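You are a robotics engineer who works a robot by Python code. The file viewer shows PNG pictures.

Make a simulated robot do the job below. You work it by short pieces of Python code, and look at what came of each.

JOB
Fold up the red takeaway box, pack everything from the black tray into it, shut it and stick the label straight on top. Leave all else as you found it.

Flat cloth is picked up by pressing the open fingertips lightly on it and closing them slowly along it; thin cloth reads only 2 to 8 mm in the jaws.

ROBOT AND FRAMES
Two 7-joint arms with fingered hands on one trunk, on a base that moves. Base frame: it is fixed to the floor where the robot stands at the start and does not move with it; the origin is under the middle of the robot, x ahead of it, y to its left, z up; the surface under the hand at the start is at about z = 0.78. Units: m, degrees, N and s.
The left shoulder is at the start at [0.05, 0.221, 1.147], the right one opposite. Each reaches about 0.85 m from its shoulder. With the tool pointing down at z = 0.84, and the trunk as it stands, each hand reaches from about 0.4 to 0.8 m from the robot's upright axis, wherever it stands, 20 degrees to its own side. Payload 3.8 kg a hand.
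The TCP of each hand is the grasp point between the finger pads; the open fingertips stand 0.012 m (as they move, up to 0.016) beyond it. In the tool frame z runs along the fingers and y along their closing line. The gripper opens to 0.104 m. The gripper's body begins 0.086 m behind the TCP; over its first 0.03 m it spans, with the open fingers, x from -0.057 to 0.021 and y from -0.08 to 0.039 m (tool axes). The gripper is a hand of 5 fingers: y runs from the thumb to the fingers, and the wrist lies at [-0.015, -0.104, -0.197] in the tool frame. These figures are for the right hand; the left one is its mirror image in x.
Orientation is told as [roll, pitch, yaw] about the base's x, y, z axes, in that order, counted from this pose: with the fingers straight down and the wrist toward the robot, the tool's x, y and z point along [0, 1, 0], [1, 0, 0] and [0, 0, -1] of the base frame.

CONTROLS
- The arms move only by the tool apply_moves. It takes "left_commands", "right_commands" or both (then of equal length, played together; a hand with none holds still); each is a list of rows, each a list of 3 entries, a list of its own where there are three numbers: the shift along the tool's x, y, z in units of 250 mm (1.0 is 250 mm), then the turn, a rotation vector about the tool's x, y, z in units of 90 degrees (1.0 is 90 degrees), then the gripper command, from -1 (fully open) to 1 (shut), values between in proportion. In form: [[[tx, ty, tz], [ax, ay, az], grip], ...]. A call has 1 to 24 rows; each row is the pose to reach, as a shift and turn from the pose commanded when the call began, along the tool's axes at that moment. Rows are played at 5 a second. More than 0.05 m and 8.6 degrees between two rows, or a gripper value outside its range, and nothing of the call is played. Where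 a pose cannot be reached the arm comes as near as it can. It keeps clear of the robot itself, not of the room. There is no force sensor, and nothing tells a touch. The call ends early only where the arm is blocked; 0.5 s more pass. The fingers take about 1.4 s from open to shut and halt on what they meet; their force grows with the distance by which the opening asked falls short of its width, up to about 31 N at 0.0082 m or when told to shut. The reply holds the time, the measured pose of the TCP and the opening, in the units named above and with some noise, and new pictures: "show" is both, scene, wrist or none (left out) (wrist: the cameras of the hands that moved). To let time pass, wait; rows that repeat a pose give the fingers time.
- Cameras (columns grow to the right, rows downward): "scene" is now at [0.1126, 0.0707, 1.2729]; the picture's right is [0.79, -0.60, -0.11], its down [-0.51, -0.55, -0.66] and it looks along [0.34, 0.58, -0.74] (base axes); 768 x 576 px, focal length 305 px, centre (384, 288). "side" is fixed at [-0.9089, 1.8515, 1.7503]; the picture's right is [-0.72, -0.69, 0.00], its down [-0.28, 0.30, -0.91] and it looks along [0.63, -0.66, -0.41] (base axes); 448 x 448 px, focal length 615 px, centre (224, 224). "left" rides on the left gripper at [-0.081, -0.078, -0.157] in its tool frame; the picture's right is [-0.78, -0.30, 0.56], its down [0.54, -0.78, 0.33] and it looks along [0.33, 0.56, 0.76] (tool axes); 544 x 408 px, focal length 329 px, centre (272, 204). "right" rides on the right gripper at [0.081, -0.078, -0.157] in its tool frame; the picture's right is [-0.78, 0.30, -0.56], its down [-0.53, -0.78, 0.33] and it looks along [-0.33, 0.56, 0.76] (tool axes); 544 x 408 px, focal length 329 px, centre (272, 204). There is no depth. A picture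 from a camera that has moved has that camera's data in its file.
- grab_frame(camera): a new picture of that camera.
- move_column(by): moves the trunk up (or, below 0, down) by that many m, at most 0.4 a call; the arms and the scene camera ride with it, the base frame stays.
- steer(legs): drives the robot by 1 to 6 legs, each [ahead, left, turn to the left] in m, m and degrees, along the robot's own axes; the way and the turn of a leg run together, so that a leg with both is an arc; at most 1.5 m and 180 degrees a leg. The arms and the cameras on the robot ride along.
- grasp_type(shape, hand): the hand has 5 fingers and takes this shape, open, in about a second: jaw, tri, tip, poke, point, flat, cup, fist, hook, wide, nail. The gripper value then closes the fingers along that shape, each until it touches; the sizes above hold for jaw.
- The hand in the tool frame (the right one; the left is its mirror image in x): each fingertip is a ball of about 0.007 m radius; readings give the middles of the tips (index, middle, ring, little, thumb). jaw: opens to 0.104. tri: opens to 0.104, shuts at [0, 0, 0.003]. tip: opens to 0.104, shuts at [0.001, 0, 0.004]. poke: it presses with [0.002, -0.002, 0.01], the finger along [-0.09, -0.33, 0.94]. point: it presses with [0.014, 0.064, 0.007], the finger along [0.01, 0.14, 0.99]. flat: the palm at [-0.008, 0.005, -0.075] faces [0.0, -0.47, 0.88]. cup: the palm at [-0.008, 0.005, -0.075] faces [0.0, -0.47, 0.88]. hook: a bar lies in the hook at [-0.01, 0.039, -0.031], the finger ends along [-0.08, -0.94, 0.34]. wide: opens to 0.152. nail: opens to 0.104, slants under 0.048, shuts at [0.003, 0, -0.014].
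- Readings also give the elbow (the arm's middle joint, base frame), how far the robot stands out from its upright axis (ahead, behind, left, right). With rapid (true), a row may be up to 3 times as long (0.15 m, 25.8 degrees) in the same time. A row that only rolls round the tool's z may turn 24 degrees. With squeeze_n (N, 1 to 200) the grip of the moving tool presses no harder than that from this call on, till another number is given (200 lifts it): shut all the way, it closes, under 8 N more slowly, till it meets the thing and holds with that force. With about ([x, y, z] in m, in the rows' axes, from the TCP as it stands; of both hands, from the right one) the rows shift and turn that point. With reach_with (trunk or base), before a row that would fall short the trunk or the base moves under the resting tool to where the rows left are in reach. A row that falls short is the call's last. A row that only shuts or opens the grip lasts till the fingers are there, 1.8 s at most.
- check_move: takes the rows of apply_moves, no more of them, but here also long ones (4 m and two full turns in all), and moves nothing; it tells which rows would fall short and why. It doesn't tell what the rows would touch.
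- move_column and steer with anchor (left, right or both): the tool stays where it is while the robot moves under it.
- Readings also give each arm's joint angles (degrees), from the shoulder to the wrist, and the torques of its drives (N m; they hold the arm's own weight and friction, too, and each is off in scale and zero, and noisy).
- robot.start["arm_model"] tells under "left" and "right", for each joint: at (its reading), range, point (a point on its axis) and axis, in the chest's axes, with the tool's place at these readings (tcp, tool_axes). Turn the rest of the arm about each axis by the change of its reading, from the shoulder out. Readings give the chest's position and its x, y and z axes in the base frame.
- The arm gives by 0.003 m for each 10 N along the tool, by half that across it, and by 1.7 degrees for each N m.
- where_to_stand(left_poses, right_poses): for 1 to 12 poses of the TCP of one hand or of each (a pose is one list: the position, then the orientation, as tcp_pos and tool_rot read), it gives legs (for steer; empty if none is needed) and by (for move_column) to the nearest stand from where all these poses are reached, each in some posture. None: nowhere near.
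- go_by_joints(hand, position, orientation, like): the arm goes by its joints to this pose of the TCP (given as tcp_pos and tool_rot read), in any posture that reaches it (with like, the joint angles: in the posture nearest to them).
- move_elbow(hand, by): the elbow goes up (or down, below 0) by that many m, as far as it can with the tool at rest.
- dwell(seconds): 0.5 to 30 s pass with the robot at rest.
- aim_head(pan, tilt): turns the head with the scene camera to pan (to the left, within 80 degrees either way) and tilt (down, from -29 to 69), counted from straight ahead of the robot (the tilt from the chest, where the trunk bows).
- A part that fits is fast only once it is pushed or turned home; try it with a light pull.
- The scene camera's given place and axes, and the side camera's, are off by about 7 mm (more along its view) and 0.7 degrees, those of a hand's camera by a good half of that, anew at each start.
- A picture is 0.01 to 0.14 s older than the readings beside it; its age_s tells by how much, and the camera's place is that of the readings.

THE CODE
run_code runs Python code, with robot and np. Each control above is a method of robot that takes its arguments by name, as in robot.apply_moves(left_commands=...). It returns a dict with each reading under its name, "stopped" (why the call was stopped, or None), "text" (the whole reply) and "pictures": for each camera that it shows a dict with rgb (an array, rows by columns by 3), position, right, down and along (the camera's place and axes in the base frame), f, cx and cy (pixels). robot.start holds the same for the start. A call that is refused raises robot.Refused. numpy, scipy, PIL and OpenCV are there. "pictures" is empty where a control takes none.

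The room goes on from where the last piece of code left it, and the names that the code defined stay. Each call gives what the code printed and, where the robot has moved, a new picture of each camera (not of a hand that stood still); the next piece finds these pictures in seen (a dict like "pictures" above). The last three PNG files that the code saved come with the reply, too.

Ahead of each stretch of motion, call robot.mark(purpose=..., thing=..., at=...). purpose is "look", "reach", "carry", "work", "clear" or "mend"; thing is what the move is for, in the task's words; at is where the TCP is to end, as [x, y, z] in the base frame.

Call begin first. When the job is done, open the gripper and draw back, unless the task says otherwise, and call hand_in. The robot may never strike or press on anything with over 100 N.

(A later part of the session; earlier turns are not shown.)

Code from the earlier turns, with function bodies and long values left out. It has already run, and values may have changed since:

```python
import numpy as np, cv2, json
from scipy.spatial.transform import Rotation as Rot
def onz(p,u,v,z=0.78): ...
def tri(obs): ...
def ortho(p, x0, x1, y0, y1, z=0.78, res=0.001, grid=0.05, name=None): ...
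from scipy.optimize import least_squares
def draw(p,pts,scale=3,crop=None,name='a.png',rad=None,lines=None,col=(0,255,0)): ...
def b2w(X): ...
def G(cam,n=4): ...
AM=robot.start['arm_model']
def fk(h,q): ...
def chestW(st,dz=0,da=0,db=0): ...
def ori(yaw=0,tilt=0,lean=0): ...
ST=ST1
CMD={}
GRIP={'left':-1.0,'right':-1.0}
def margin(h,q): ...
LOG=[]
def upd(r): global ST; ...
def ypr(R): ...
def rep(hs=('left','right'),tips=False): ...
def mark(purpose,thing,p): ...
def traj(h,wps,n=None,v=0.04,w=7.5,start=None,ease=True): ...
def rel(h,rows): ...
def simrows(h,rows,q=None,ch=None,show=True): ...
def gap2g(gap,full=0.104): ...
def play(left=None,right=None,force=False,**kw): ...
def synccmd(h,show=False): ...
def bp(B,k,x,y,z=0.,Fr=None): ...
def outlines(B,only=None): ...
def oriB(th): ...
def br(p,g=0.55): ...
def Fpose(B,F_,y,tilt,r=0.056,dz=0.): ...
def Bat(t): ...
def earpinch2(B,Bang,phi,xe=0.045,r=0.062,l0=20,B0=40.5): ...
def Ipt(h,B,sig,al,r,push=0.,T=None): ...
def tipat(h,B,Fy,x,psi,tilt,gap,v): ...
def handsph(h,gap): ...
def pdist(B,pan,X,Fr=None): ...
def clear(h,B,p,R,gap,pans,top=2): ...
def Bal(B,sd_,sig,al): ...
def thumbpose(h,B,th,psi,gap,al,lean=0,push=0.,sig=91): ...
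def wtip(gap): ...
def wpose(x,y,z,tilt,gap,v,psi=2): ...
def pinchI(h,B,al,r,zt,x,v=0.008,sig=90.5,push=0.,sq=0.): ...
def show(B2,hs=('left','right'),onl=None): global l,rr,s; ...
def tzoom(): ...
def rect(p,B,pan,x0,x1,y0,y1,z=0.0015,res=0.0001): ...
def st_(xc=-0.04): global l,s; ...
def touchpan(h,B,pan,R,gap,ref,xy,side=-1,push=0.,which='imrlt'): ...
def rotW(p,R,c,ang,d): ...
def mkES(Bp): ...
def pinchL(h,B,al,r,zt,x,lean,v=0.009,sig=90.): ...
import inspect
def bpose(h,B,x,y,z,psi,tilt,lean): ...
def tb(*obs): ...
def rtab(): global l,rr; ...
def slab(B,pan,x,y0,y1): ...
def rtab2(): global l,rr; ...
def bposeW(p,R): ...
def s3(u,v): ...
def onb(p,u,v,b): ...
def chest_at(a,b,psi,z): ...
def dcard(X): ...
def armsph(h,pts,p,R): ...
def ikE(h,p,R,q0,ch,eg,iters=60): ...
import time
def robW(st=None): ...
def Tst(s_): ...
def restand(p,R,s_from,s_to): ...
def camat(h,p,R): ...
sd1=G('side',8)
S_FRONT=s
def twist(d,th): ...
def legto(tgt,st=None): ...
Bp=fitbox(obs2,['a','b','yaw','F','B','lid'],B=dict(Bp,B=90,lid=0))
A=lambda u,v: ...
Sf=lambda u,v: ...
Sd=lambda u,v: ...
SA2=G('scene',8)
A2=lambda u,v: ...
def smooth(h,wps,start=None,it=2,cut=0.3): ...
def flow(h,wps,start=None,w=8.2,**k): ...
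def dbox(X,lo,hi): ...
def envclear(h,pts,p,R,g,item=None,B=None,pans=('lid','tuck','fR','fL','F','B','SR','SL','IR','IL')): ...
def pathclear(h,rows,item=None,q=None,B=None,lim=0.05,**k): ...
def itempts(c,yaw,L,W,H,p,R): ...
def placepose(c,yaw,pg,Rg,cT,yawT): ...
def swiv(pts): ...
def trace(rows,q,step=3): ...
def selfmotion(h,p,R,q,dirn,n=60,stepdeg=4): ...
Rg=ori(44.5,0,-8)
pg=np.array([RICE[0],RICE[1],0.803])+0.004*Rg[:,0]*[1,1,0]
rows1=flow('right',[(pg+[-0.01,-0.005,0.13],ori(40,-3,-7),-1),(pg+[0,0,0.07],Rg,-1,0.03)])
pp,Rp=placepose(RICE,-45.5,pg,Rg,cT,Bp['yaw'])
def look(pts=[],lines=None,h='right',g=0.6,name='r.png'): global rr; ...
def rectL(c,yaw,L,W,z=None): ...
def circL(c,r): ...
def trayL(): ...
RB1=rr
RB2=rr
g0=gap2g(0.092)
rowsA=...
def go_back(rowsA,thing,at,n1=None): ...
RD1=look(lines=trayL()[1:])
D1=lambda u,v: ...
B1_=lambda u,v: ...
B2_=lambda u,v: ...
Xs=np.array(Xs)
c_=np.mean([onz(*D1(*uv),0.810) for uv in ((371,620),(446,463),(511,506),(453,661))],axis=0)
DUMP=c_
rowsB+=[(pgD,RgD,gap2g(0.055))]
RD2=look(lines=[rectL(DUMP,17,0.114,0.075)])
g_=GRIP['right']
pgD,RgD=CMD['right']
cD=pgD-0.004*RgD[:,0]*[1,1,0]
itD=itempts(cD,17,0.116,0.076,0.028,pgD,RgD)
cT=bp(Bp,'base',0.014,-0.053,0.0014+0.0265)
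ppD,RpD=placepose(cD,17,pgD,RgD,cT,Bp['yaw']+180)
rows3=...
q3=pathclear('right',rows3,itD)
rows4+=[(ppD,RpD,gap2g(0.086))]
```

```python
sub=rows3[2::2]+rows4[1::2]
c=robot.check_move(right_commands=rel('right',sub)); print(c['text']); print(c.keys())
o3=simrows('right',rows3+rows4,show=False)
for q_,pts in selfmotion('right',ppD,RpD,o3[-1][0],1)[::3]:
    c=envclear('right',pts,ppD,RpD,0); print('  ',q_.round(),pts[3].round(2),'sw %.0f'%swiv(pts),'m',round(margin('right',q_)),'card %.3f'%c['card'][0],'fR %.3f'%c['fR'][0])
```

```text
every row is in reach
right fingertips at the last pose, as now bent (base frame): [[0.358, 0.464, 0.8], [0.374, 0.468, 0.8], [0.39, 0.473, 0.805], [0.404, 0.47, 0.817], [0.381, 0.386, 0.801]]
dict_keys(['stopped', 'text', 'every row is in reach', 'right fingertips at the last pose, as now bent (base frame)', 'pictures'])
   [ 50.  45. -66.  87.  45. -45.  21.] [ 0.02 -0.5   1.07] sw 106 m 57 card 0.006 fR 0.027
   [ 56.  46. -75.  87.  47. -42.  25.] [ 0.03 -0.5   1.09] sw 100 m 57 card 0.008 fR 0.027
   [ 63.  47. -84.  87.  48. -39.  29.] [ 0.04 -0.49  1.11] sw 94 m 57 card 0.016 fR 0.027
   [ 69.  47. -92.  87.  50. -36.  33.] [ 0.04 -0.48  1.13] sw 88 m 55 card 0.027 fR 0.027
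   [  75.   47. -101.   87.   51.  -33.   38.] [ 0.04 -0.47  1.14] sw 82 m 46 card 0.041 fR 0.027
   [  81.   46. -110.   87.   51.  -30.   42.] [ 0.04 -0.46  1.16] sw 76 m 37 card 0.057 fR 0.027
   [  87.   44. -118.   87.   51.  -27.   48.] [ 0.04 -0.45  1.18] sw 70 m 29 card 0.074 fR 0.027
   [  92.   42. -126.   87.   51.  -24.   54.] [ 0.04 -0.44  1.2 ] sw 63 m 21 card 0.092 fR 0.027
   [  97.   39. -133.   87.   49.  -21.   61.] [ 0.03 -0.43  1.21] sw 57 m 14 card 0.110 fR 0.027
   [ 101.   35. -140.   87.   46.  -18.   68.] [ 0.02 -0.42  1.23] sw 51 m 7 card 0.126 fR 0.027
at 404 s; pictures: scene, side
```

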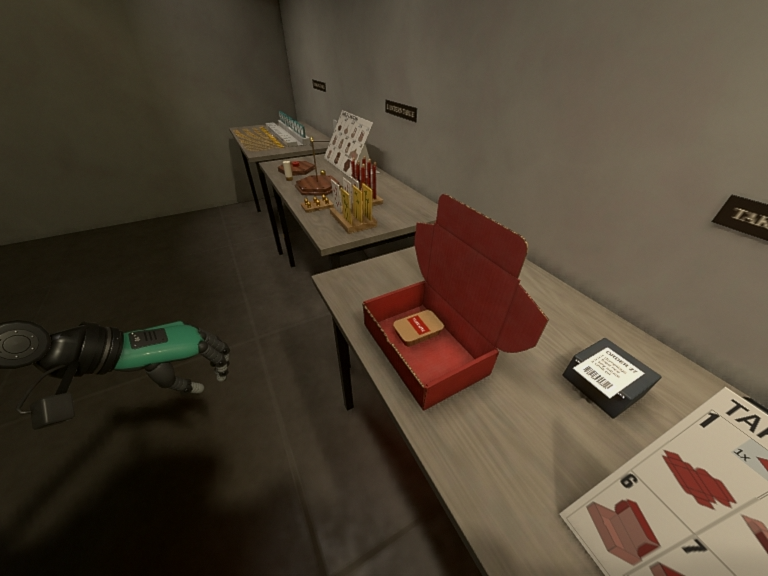

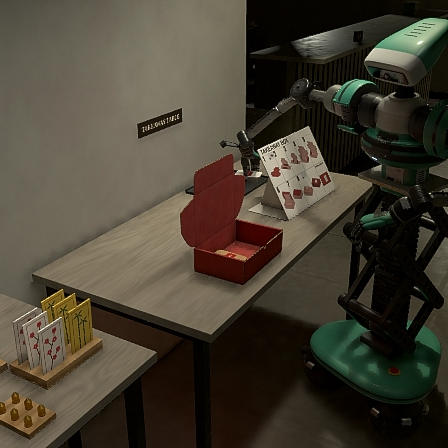

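```python
JQ=[np.array(r['right_joint angles']) for r in LOG[-12:]]
for i,q in enumerate(JQ): print(i,q)
gq=gap2g(0.055)
seg_rice_c=flow('right',[(pg+[0,0,0.08],Rg,gq,0.03),((0.27,-0.50,1.03),ori(50,0,-8)),((0.15,-0.34,1.13),ori(62,0,-8)),((-0.05,-0.27,1.13),ori(80,0,-8)),((-0.08,-0.05,1.05),Rp),(pp+[-0.012,-0.005,0.11],Rp)],start=(pg,Rg,gq))
seg_rice_p=traj('right',[(pp+[0,0,0.02],Rp,gq,0.03),(pp,Rp,gq,0.01)],start=seg_rice_c[-1])
```

```text
0 [ 48.5  55.  -71.6  93.6  87.7 -27.4 -79.3]
1 [ 66.1  82.  -59.4 117.5  75.6 -58.8   9.9]
2 [ 74.6 134.4 -65.3 107.2  88.2 -81.   51.3]
3 [ 74.6 134.4 -65.3 107.3  88.1 -81.   51.3]
4 [ 74.6 134.4 -65.3 107.3  88.1 -81.   51.2]
5 [  88.4  117.7 -113.2   86.6   94.6  -24.6  -13.1]
6 [  94.1  111.2 -128.7   79.7  101.6  -14.5  -17.7]
7 [ 72.8  32.8 -76.   75.3  52.2 -54.8  21.1]
8 [ 65.2  25.5 -78.5  58.2  49.9 -40.7  16.9]
9 [ 77.2  40.6 -74.3  91.6  51.9 -66.4  31.4]
10 [  76.6  109.6 -107.3   76.7   68.4  -74.2  115.8]
11 [  76.    99.5 -121.1   66.8   75.8  -62.1  119.1]
at 404 s; pictures: none, as the robot has not moved
```

```python
rows2r=traj('right',[(pg,Rg,-1,0.02)],start=rows1[-1])
SEG=[(JQ[4],rows1,JQ[5]),(JQ[5],rows2r,JQ[6]),(JQ[6],seg_rice_c,JQ[7]),(JQ[7],seg_rice_p,JQ[8]),(JQ[8],rowsA[:5],JQ[9]),(JQ[9],rowsA[5:],JQ[10]),(JQ[10],rowsB[:-1],JQ[11])]
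def ikw(h,p,R,q0,ch,par,n=3):
    cp,cR=ch; pc=cR.T@(np.asarray(p)-cp); Rc=cR.T@R; sx=1
    rg=np.array(AM[h]['range']); q=np.array(q0,float); mid=rg.mean(1); hw=(rg[:,1]-rg[:,0])/2
    Wi=np.exp(np.r_[par[:3],0,par[3:6]])
    for it in range(n):
        x,Rr,pts,axs=fk(h,q)
        e=np.r_[pc-x,0.25*Rot.from_matrix(Rc@Rr.T).as_rotvec()]
        J=np.r_[np.cross(axs,x-pts).T,0.25*axs.T]; Ji=(Wi[:,None]*J.T)@np.linalg.inv(J@(Wi[:,None]*J.T)+1e-5*np.eye(6))
        g=np.zeros(7)
        if it==0:
            u=(q-mid)/hw; g=-u*par[6]*0.1-u**5*par[7]*0.1; g[:3]+=par[8]*0.1*(np.cross(axs[:3],pts[3]-pts[:3])@cR.T)[:,2]
        dq=np.degrees(Ji@e+(np.eye(7)-Ji@J)@(Wi*g)); q=np.clip(q+dq,rg[:,0]+2,rg[:,1]-2)
    x,Rr,pts,axs=fk(h,q)
    return q,(np.linalg.norm(pc-x),np.degrees(np.linalg.norm(Rot.from_matrix(Rc@Rr.T).as_rotvec()))),pts@cR.T+cp
ch0=chestW(ST)
def resK(par):
    r=[]
    for qa,rows_,qb in SEG:
        q=qa
        for p,R,g in rows_: q=ikw('right',p,R,q,ch0,par,2)[0]
        r+=list((q-qb)[[0,2,4]])
    return np.r_[r,par[:6]*1.5,par[6:]*1.0]
t0=time.time(); print(resK(np.zeros(9))[:21].round(),time.time()-t0)
so=least_squares(resK,np.zeros(9),diff_step=None,x_scale=1.0,max_nfev=12); IKP=so.x; print(IKP.round(2),resK(IKP)[:21].round(),time.time()-t0)
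```

```text
[ 2. -0. -0.  2. -2.  2. -1.  2. -0.  0. -0.  1. -1.  1. -0. -1.  1.  0. -1. -0.  1.] 0.18869543075561523
[-0.05  0.17 -0.13 -0.01 -0.02  0.17  0.02 -0.53  0.05] [ 1.  0.  0.  1. -2.  2.  0.  0.  0.  0. -0.  1. -0. -0. -0. -0.  0. -0. -0. -1.  0.] 11.31017279624939
at 404 s; pictures: none, as the robot has not moved
```

```python
IKP=np.zeros(9)
def simrows(h,rows,q=None,ch=None,show=True):
    q=np.array(ST[h+'_joint angles']) if q is None else q; ch=ch or chestW(ST); worst=(0,0);mm=999;out=[]
    for p,R,g in rows:
        q,e,pts=ikw(h,p,R,q,ch,IKP,4); worst=np.maximum(worst,e); mm=min(mm,margin(h,q)); out.append((q,pts))
    if show: print(h,len(rows),'rows worst',np.round(worst,3),'margin',round(mm),'q',q.round(0),'elbow',pts[3].round(2))
    return out
q3=pathclear('right',rows3,itD); q4=pathclear('right',rows4,itD,q=q3); trace(rows3+rows4,None,3)
```

```text
right 27 rows worst [0. 0.] margin 7 q [ 69.  52. -77.  99.  55. -53.  28.] elbow [ 0.05 -0.5   1.14]
   wrist 0.28..0.55 max dq 8 {'card': (0.034, 'arm7', 26), 'lid': (0.028, 'item', 26), 'tuck': (0.039, 'item', 21), 'fR': (0.041, 'item', 21), 'F': (0.049, 'item', 26), 'B': (0.039, 'item', 26), 'IR': (0.047, 'item', 26)}
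right 8 rows worst [0. 0.] margin 46 q [ 61.  47. -81.  87.  48. -40.  28.] elbow [ 0.03 -0.49  1.1 ]
   wrist 0.45..0.49 max dq 3 {'card': (0.013, 'arm7', 7), 'lid': (0.021, 'item', 2), 'tuck': (0.037, 'arm18', 1), 'fR': (0.027, 'arm17', 7), 'F': (0.044, 'item', 0), 'B': (0.017, 'item', 3), 'SR': (0.018, 't2', 7), 'IR': (0.011, 't2', 7)}
0 [  77.  101. -118.   68.   74.  -65.  118.] [ 0.04 -0.73  1.22] sw 49 w 0.55
3 [ 78. 115. -98.  87.  62. -81. 110.] [ 0.   -0.78  1.24] sw 69 w 0.49
6 [ 79. 118. -83. 104.  59. -90.  98.] [-0.01 -0.79  1.25] sw 81 w 0.43
9 [ 81. 113. -72. 116.  60. -96.  86.] [ 0.   -0.78  1.25] sw 89 w 0.38
12 [ 84. 104. -65. 124.  63. -98.  77.] [ 0.03 -0.74  1.24] sw 94 w 0.35
15 [ 87.  95. -61. 132.  68. -98.  70.] [ 0.05 -0.7   1.23] sw 96 w 0.31
18 [ 86.  82. -61. 137.  69. -94.  65.] [ 0.07 -0.64  1.23] sw 97 w 0.28
21 [ 82.  65. -67. 126.  62. -82.  51.] [ 0.07 -0.55  1.2 ] sw 99 w 0.34
24 [ 74.  55. -74. 107.  57. -62.  33.] [ 0.06 -0.51  1.16] sw 99 w 0.42
27 [ 68.  52. -77.  98.  54. -52.  28.] [ 0.05 -0.5   1.14] sw 98 w 0.45
30 [ 62.  49. -80.  90.  49. -43.  28.] [ 0.04 -0.49  1.11] sw 96 w 0.48
33 [ 61.  47. -81.  87.  48. -40.  28.] [ 0.03 -0.49  1.1 ] sw 96 w 0.49
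34 [ 61.  47. -81.  87.  48. -40.  28.] [ 0.03 -0.49  1.1 ] sw 96 w 0.49
at 404 s; pictures: none, as the robot has not moved
```

```python
mark('carry','dumplings box',ppD)
ok=play(right=rows3[:3]) and play(right=rows3[3:]); print(ok)
look(lines=outlines(Bp,['base','F','B','TL','TR']))
rows4=traj('right',[(ppD+[0,0,0.02],RpD,g_,0.03),(ppD,RpD,g_,0.01)]); rows4+=[(ppD,RpD,gap2g(0.086))]; q4=pathclear('right',rows4,itD)
s=G('scene',3); draw(br(s,0.65),[],2,(300,170,768,576),'s.png',lines=outlines(Bp,['F','B','TL','TR','lid']))
```

```text
True
right p [-0.054  -0.0806  0.9124] err mm [-2.5  1.2  0.2] ytl [90.3 -0.  -2.8] gap 0.0669 q [ 69.  52. -76.  99.  55. -53.  28.] tq [12.85, 2.44, 9.0, 3.72, -0.26, 0.82, -0.17]
elbow [ 0.048 -0.497  1.14 ] {'card': (0.035, 'arm7'), 'lid': (0.04, 'l4'), 'tuck': (0.041, 'arm18'), 'fR': (0.045, 'arm18'), 'SR': (0.056, 't0'), 'IR': (0.051, 't0')} F [ 0.6  0.6 -2.3]
right 8 rows worst [0. 0.] margin 46 q [ 60.  47. -81.  87.  48. -40.  28.] elbow [ 0.03 -0.49  1.1 ]
   wrist 0.45..0.49 max dq 3 {'card': (0.013, 'arm7', 7), 'lid': (0.021, 'item', 2), 'tuck': (0.037, 'arm18', 1), 'fR': (0.027, 'arm17', 7), 'F': (0.044, 'item', 0), 'B': (0.017, 'item', 3), 'SR': (0.018, 't2', 7), 'IR': (0.011, 't2', 7)}
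at 412 s; pictures: scene, right, side, r.png, s.png
```

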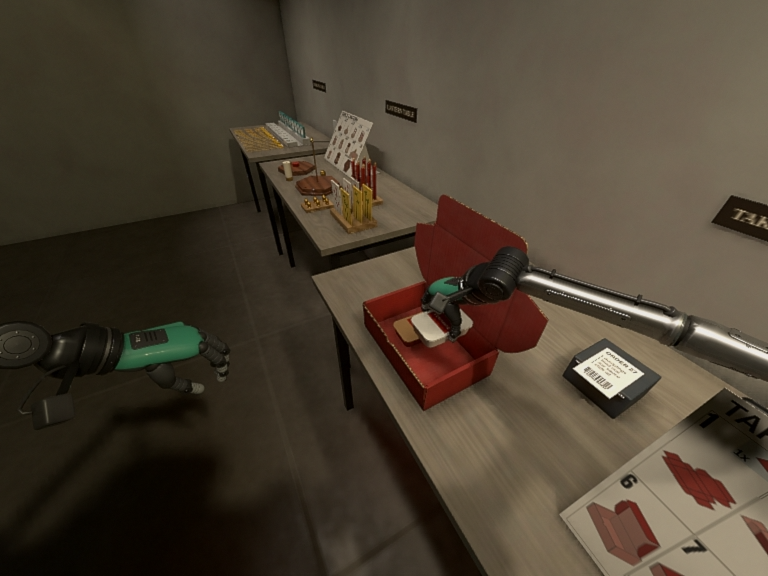

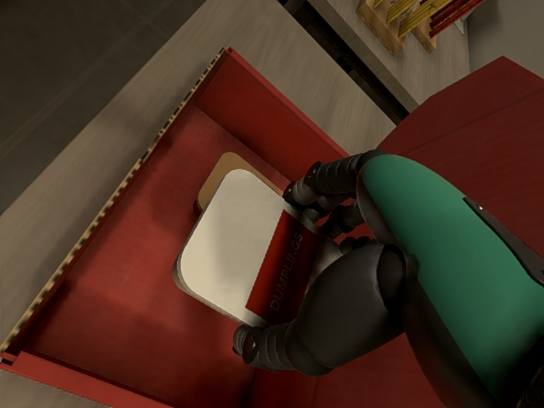

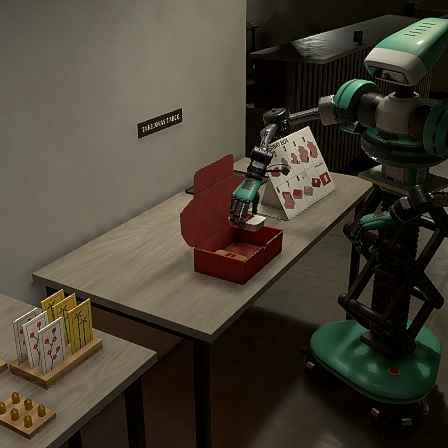

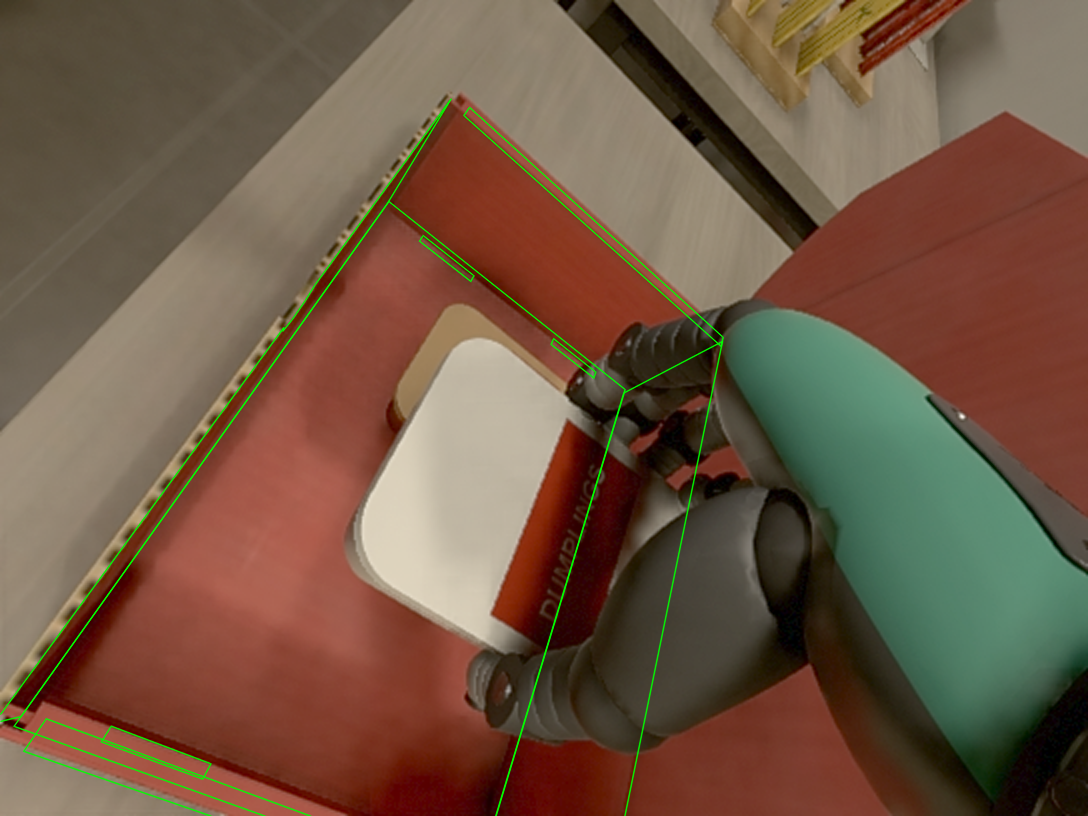

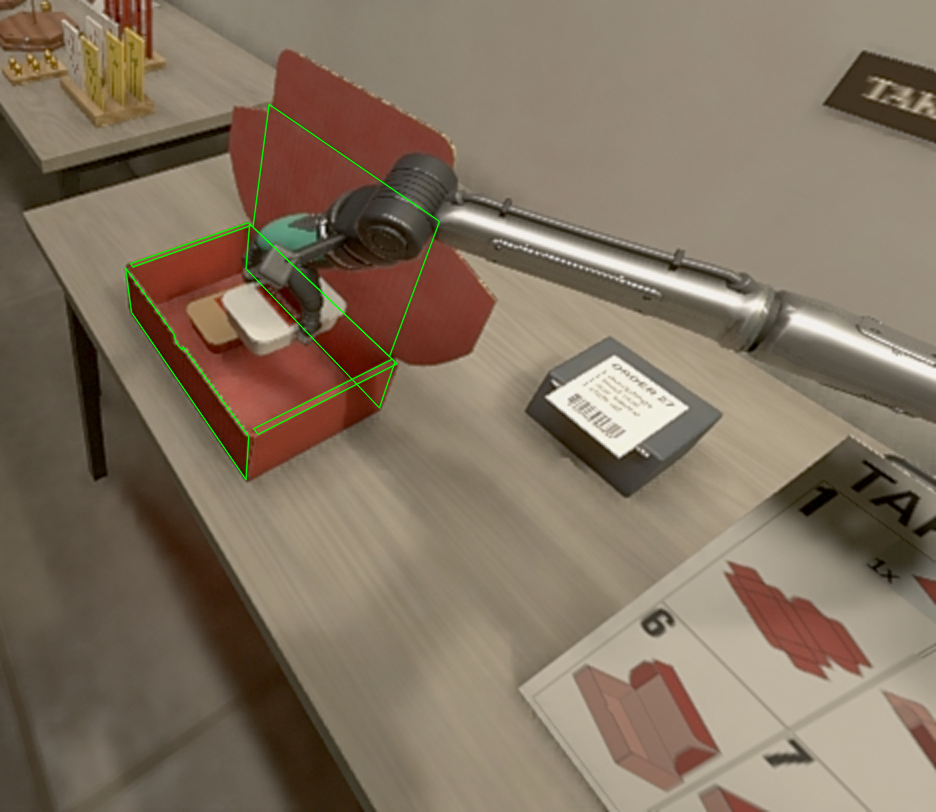

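```python
r=upd(robot.move_elbow(hand='right',by=0.028)); rep(['right'],False); print(b2w(ST['right_elbow']).round(3))
synccmd('right',True)
rows4=traj('right',[(ppD+[0,0,0.02],RpD,g_,0.03),(ppD,RpD,g_,0.01)]); rows4+=[(ppD,RpD,gap2g(0.085))]; q4=pathclear('right',rows4,itD)
```

```text
right p [-0.0539 -0.0802  0.9125] err mm [-2.4  1.6  0.3] ytl [90.3 -0.1 -2.8] gap 0.0669 q [ 78.  53. -88.  99.  57. -49.  32.] tq [12.45, 2.72, 9.04, 3.42, -0.33, 0.76, -0.15]
[ 0.054 -0.493  1.168]
right cmd shift mm [-2.1  0.8  1.8] [90.1 -0.1 -2.9] rms 0.00046
right 8 rows worst [0. 0.] margin 46 q [ 68.  47. -91.  87.  50. -37.  33.] elbow [ 0.04 -0.48  1.13]
   wrist 0.45..0.49 max dq 3 {'card': (0.026, 'arm7', 7), 'lid': (0.021, 'item', 2), 'tuck': (0.038, 'arm18', 1), 'fR': (0.027, 'arm17', 7), 'F': (0.043, 'item', 0), 'B': (0.017, 'item', 3), 'SR': (0.018, 't2', 7), 'IR': (0.011, 't2', 7)}
at 412 s; pictures: scene, side
```

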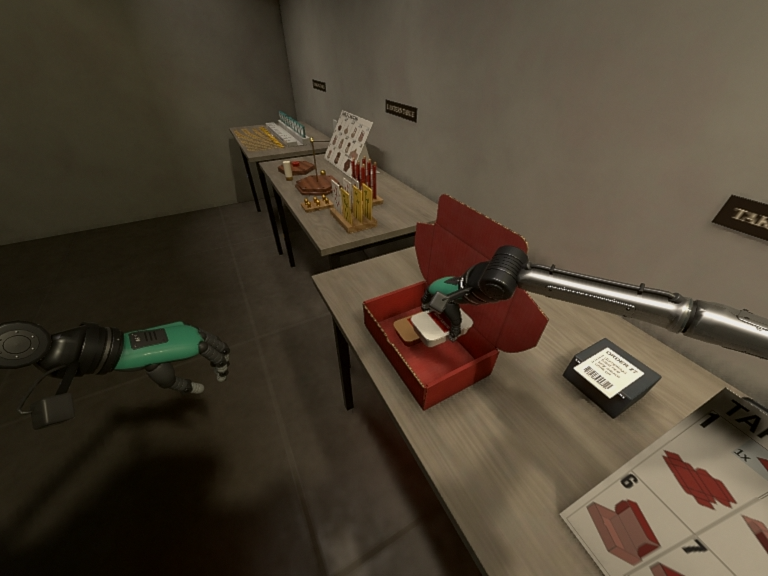

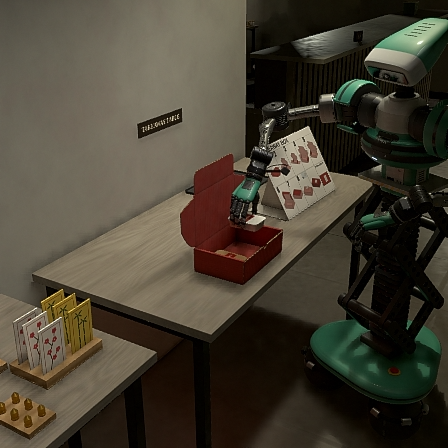

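```python
ppD[2]=0.8035
rows4=traj('right',[(ppD+[0,0,0.02],RpD,g_,0.03),(ppD,RpD,g_,0.01)]); rows4+=[(ppD,RpD,gap2g(0.085))]
print(play(right=rows4)); look(lines=outlines(Bp,['base','F','B','TL','TR']))
# geometry of the small things from the close pictures
D2=lambda u,v:(RD2,u/2,v/2)
print('soy',tri([D1(264,306),D2(338,215)]),tri([D1(264,306),D2(338,215),A(1090,610)]))
print('chop end',tri([D1(54,347),D2(68,255)]))
draw(br(RB2,0.55),[],8,(235,65,365,175),'l.png'); draw(br(RD2,0.55),[],6,(0,20,220,180),'s.png')
```

```text
True
right p [-0.0399 -0.0827  0.803 ] err mm [-0.4 -0.9 -0.5] ytl [90.3  0.3 -3. ] gap 0.0859 q [ 68.  48. -91.  87.  49. -36.  33.] tq [12.35, 3.16, 8.0, 3.16, -0.3, 0.8, -0.15]
elbow [ 0.038 -0.484  1.126] {'card': (0.026, 'arm7'), 'lid': (0.024, 'l4'), 'tuck': (0.046, 'arm17'), 'fR': (0.025, 'arm17'), 'B': (0.026, 'l3'), 'SR': (0.017, 't2'), 'IR': (0.01, 't2')} F [ 0.3 -0.6 -0.6]
soy (array([ 0.4269, -0.7762,  0.7948]), [array([0.7, 0.5]), array([-0.8, -0.7])]) (array([ 0.4252, -0.7707,  0.8024]), [array([-0.6,  1.8]), array([-0.9, -1.3]), array([0.6, 0.2])])
chop end (array([ 0.4582, -0.7214,  0.7666]), [array([-0., -0.]), array([ 0., -0.])])
at 415 s; pictures: scene, right, side, r.png, l.png, s.png
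```

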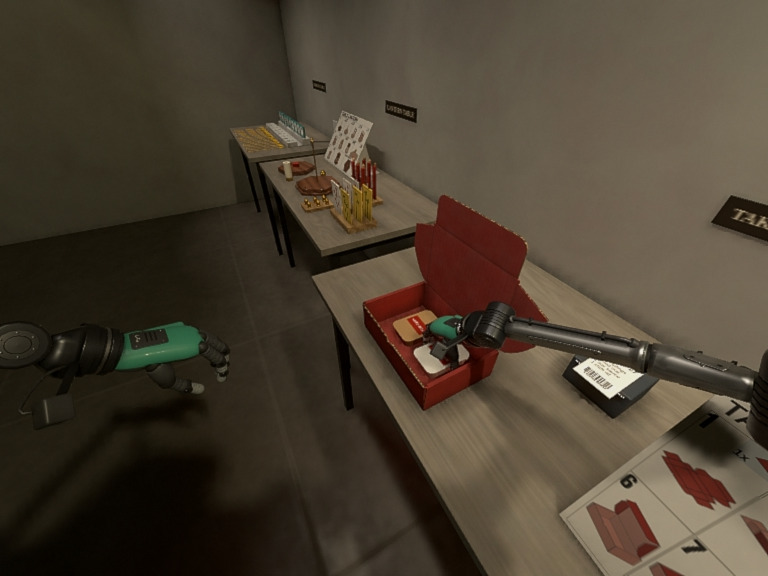

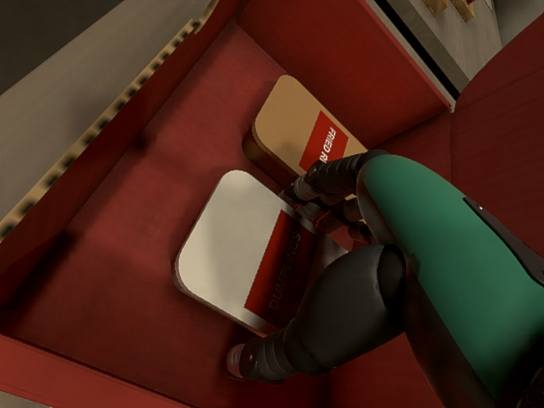

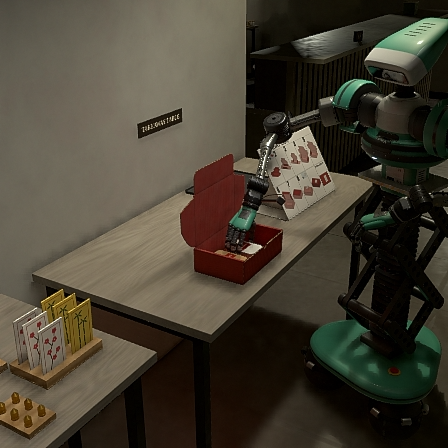

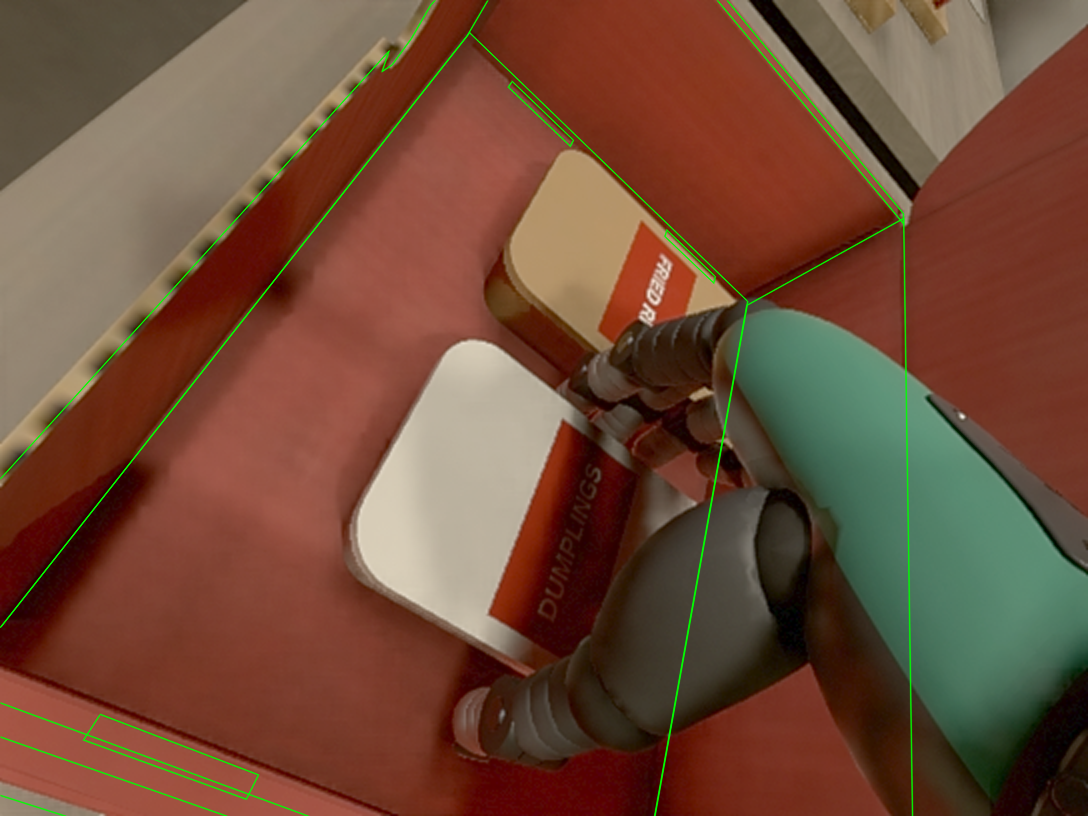

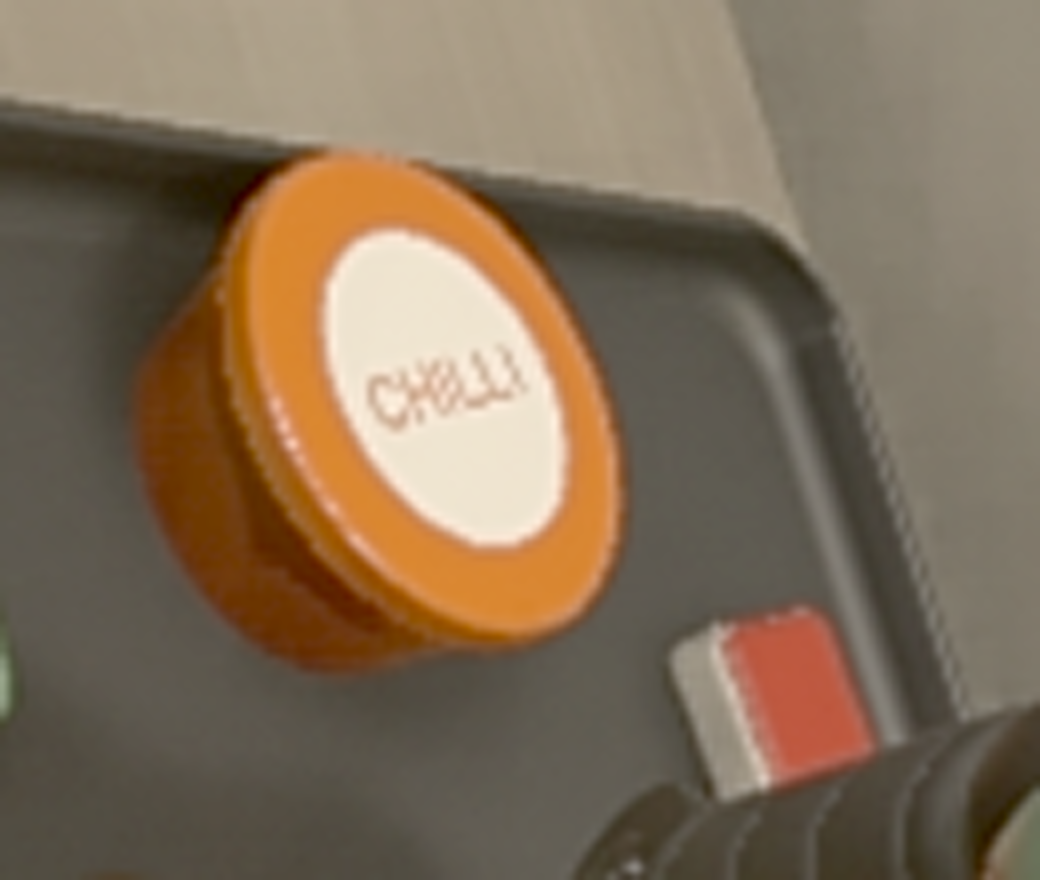

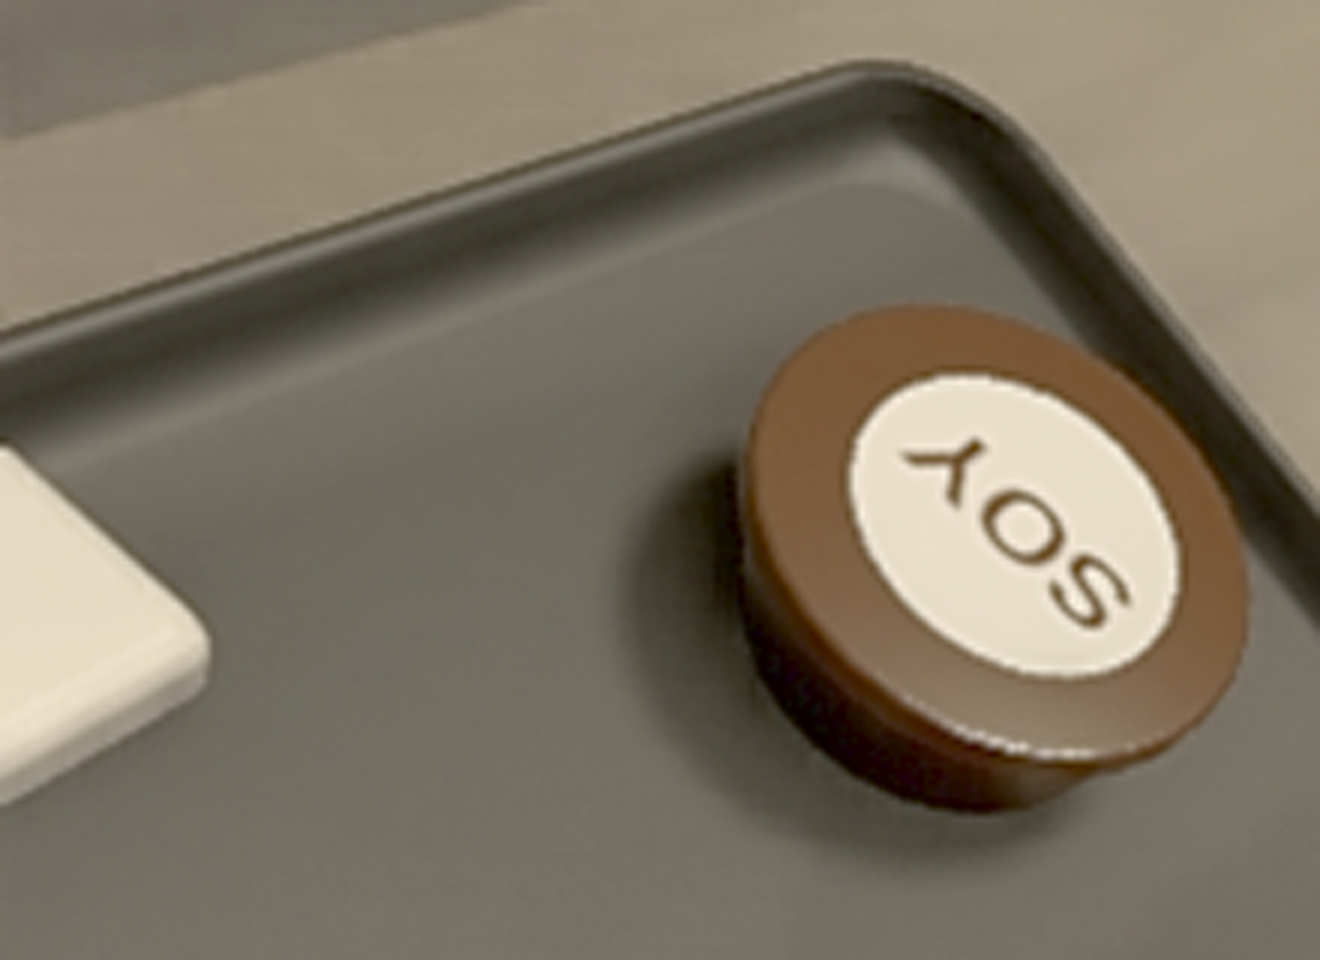

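```python
draw(br(S_FRONT,0.7),[],10,(420,135,535,172),'s.png'); draw(br(sd1,0.7),[],14,(130,100,190,145),'l.png'); draw(br(SA2,0.7),[],12,(700,185,768,245),'r.png')
for pic,uvs in ((RD1,((0,108),(250,11))),(RD2,((0,43),(150,5))),(RB1,((252,0),(290,125)))):
    print([onz(pic,u,v,0.78).round(4) for u,v in uvs])
```

```text
[array([ 0.4986, -0.7345,  0.78  ]), array([ 0.4994, -1.0338,  0.78  ])]
[array([ 0.4961, -0.7332,  0.78  ]), array([ 0.4952, -0.8321,  0.78  ])]
[array([ 0.4982, -0.2965,  0.78  ]), array([ 0.4968, -0.4585,  0.78  ])]
at 415 s; pictures: s.png, l.png, r.png
```

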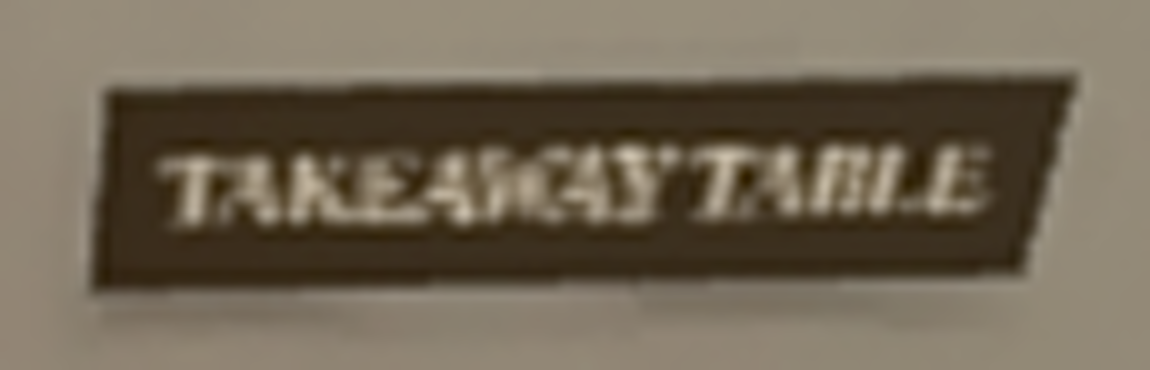

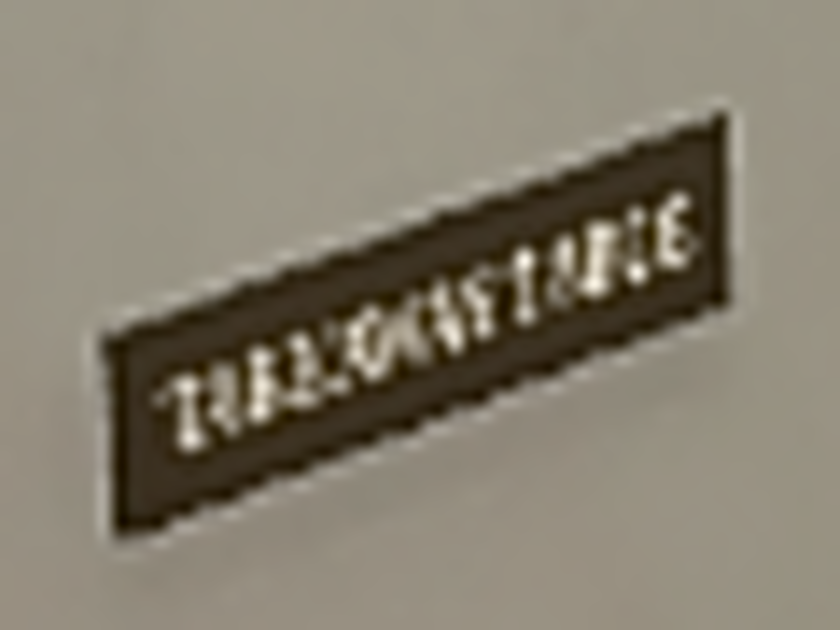

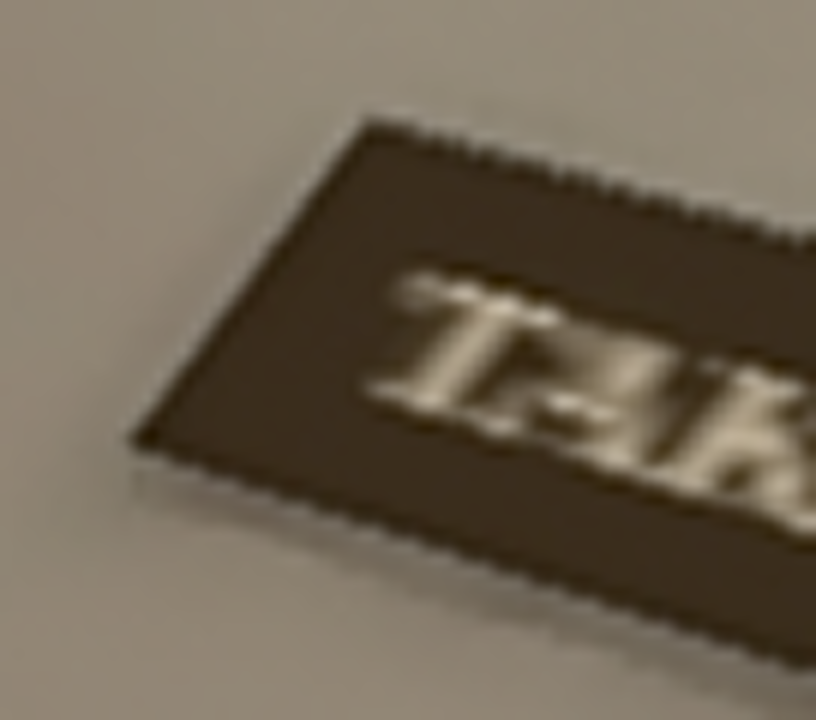

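```python
f1=lambda u,v:(S_FRONT,420+u/10,135+v/10); f2=lambda u,v:(sd1,130+u/14,100+v/14); f3=lambda u,v:(SA2,700+u/12,185+v/12)
for o in ([f1(105,90),f2(108,335),f3(368,117)],[f1(91,291),f2(118,540),f3(128,443)],[f1(1080,72),f2(730,108)],[f1(1024,273),f2(732,302)]): print(tri(o))
s=G('scene',4); cp,cR=chestW(ST)
```

```text
(array([ 0.5132, -0.2264,  1.1389]), [array([ 0.5, -0.3]), array([-0.2,  0.2]), array([-0.8,  0.1])])
(array([ 0.5146, -0.2272,  1.0804]), [array([ 0.1, -0.1]), array([-0. ,  0.2]), array([ 0. , -0.1])])
(array([ 0.5058, -0.5194,  1.1417]), [array([ 0.1, -0.2]), array([-0. ,  0.2])])
(array([ 0.5092, -0.5213,  1.0819]), [array([-0. ,  0.1]), array([-0.1, -0. ])])
at 415 s; pictures: none, as the robot has not moved
```

```python
src=inspect.getsource(envclear).replace("0.495-X[:,0]","0.510-X[:,0]"); exec(src)
CH_YAW=5.3
def chop_at(b): return np.array([0.4408+(-0.5135-b)*np.tan(np.radians(CH_YAW)),b,0.792])
RgC=ori(CH_YAW,1.5,0); pgC=chop_at(-0.570); pgC[2]=0.7945
g0=gap2g(0.085); gC=gap2g(0.028)
p0,R0=CMD['right']
rowsA=flow('right',[(p0+[-0.008,0,0.12],R0,g0,0.035),((-0.08,-0.13,1.05),ori(75,0,-3),gap2g(0.06)),((-0.03,-0.28,1.12),ori(50,0,-3)),((0.18,-0.37,1.12),ori(25,0,0),gC),((0.35,-0.52,1.01),ori(10,0,0)),(pgC+[-0.015,0,0.10],RgC),(pgC+[-0.003,0,0.05],RgC,gC,0.03)])
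qa=pathclear('right',rowsA); rowsB=traj('right',[(pgC,RgC,gC,0.02)],start=rowsA[-1]); qb=pathclear('right',rowsB,q=qa)
for nm,(p,R) in dict(wipe=(np.array([0.293,-0.495,0.796]),ori(87,0,0)),wipe2=(np.array([0.293,-0.495,0.796]),ori(-2,0,0)),wipe3=(np.array([0.293,-0.495,0.796]),ori(-92,0,0)),chil=(np.array([0.382,-0.495,0.80]),ori(10,0,0)),soy=(np.array([0.425,-0.771,0.80]),ori(-20,0,0))).items():
    rw_=flow('right',[((0.3,p[1],0.98),None),(p+[0,0,0.1],R),(p,R)],start=rowsA[17]); print(nm); pathclear('right',rw_,q=simrows('right',rowsA[:18],show=False)[-1][0],lim=0.07)
```

```text
right 27 rows worst [0. 0.] margin 7 q [  81.   89. -119.   52.   92.  -23.   38.] elbow [ 0.06 -0.68  1.2 ]
   wrist 0.29..0.58 max dq 9 {'card': (0.03, 'arm7', 0), 'wall': (0.014, 'r2', 26), 'lid': (0.026, 'l4', 0), 'tuck': (0.035, 'l2', 7), 'fR': (0.028, 'arm17', 0), 'B': (0.028, 'l2', 0), 'SR': (0.018, 't2', 0), 'IR': (0.011, 't2', 0)}
right 4 rows worst [0. 0.] margin 24 q [  67.   79. -121.   40.  120.  -15.   23.] elbow [ 0.07 -0.64  1.17]
   wrist 0.59..0.60 max dq 11 {'wall': (0.011, 'r2', 3)}
wipe
right 12 rows worst [0.023 8.711] margin 2 q [ 103.   90. -145.   60.  162.  -42. -100.] elbow [ 0.06 -0.68  1.2 ]
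   wrist 0.41..0.57 max dq 21 {'card': (0.069, 'arm19', 6)}
wipe2
right 8 rows worst [0. 0.] margin 28 q [  82.   97. -119.   92.   38.  -44.  101.] elbow [ 0.05 -0.71  1.21]
   wrist 0.41..0.47 max dq 12 {'card': (0.02, 'arm13', 7)}
wipe3
right 17 rows worst [0. 0.] margin 18 q [  72.   68. -105.   52.   83.  -87.  146.] elbow [ 0.07 -0.58  1.16]
   wrist 0.41..0.58 max dq 10 {'card': (0.041, 'arm10', 16)}
chil
right 8 rows worst [0. 0.] margin 29 q [  79.   87. -118.   67.   64.  -24.   67.] elbow [ 0.06 -0.67  1.2 ]
   wrist 0.41..0.55 max dq 9 {'card': (0.06, 'arm11', 7)}
soy
right 14 rows worst [0.064 9.2  ] margin 2 q [ 124.  108. -145.   44.   81.  -29.   43.] elbow [ 0.02 -0.75  1.16]
   wrist 0.40..0.60 max dq 15 {'card': (0.05, 'arm10', 13), 'wall': (0.033, 'i2', 12)}
at 415 s; pictures: none, as the robot has not moved
```

```python
print(go_back(rowsA,'chopsticks',pgC,n1=4))
rimL=np.array([[0.474,-0.47,0.791],[0.474,-0.80,0.791]])
RC1=look(lines=[rectL(chop_at(-0.6125),CH_YAW-90,0.199,0.018),rimL,circL([0.382,-0.495,0.805],0.023)])
im=ortho(br(RC1,0.6),0.40,0.51,-0.73,-0.46,z=0.792,res=0.0002,grid=0.01,name='l.png')
```

```text
True
right p [ 0.4424 -0.569   0.8432] err mm [-0.6  1.  -1.3] ytl [5.5 1.6 0.3] gap 0.0283 q [  76.   89. -114.   52.   92.  -23.   37.] tq [3.33, 7.01, 4.46, -1.32, -0.29, 0.74, -0.09]
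elbow [ 0.058 -0.676  1.197] {'wall': (0.014, 'r2')} F [-1.7 -0.3  1.8]
at 422 s; pictures: scene, right, side, r.png, l.png
```

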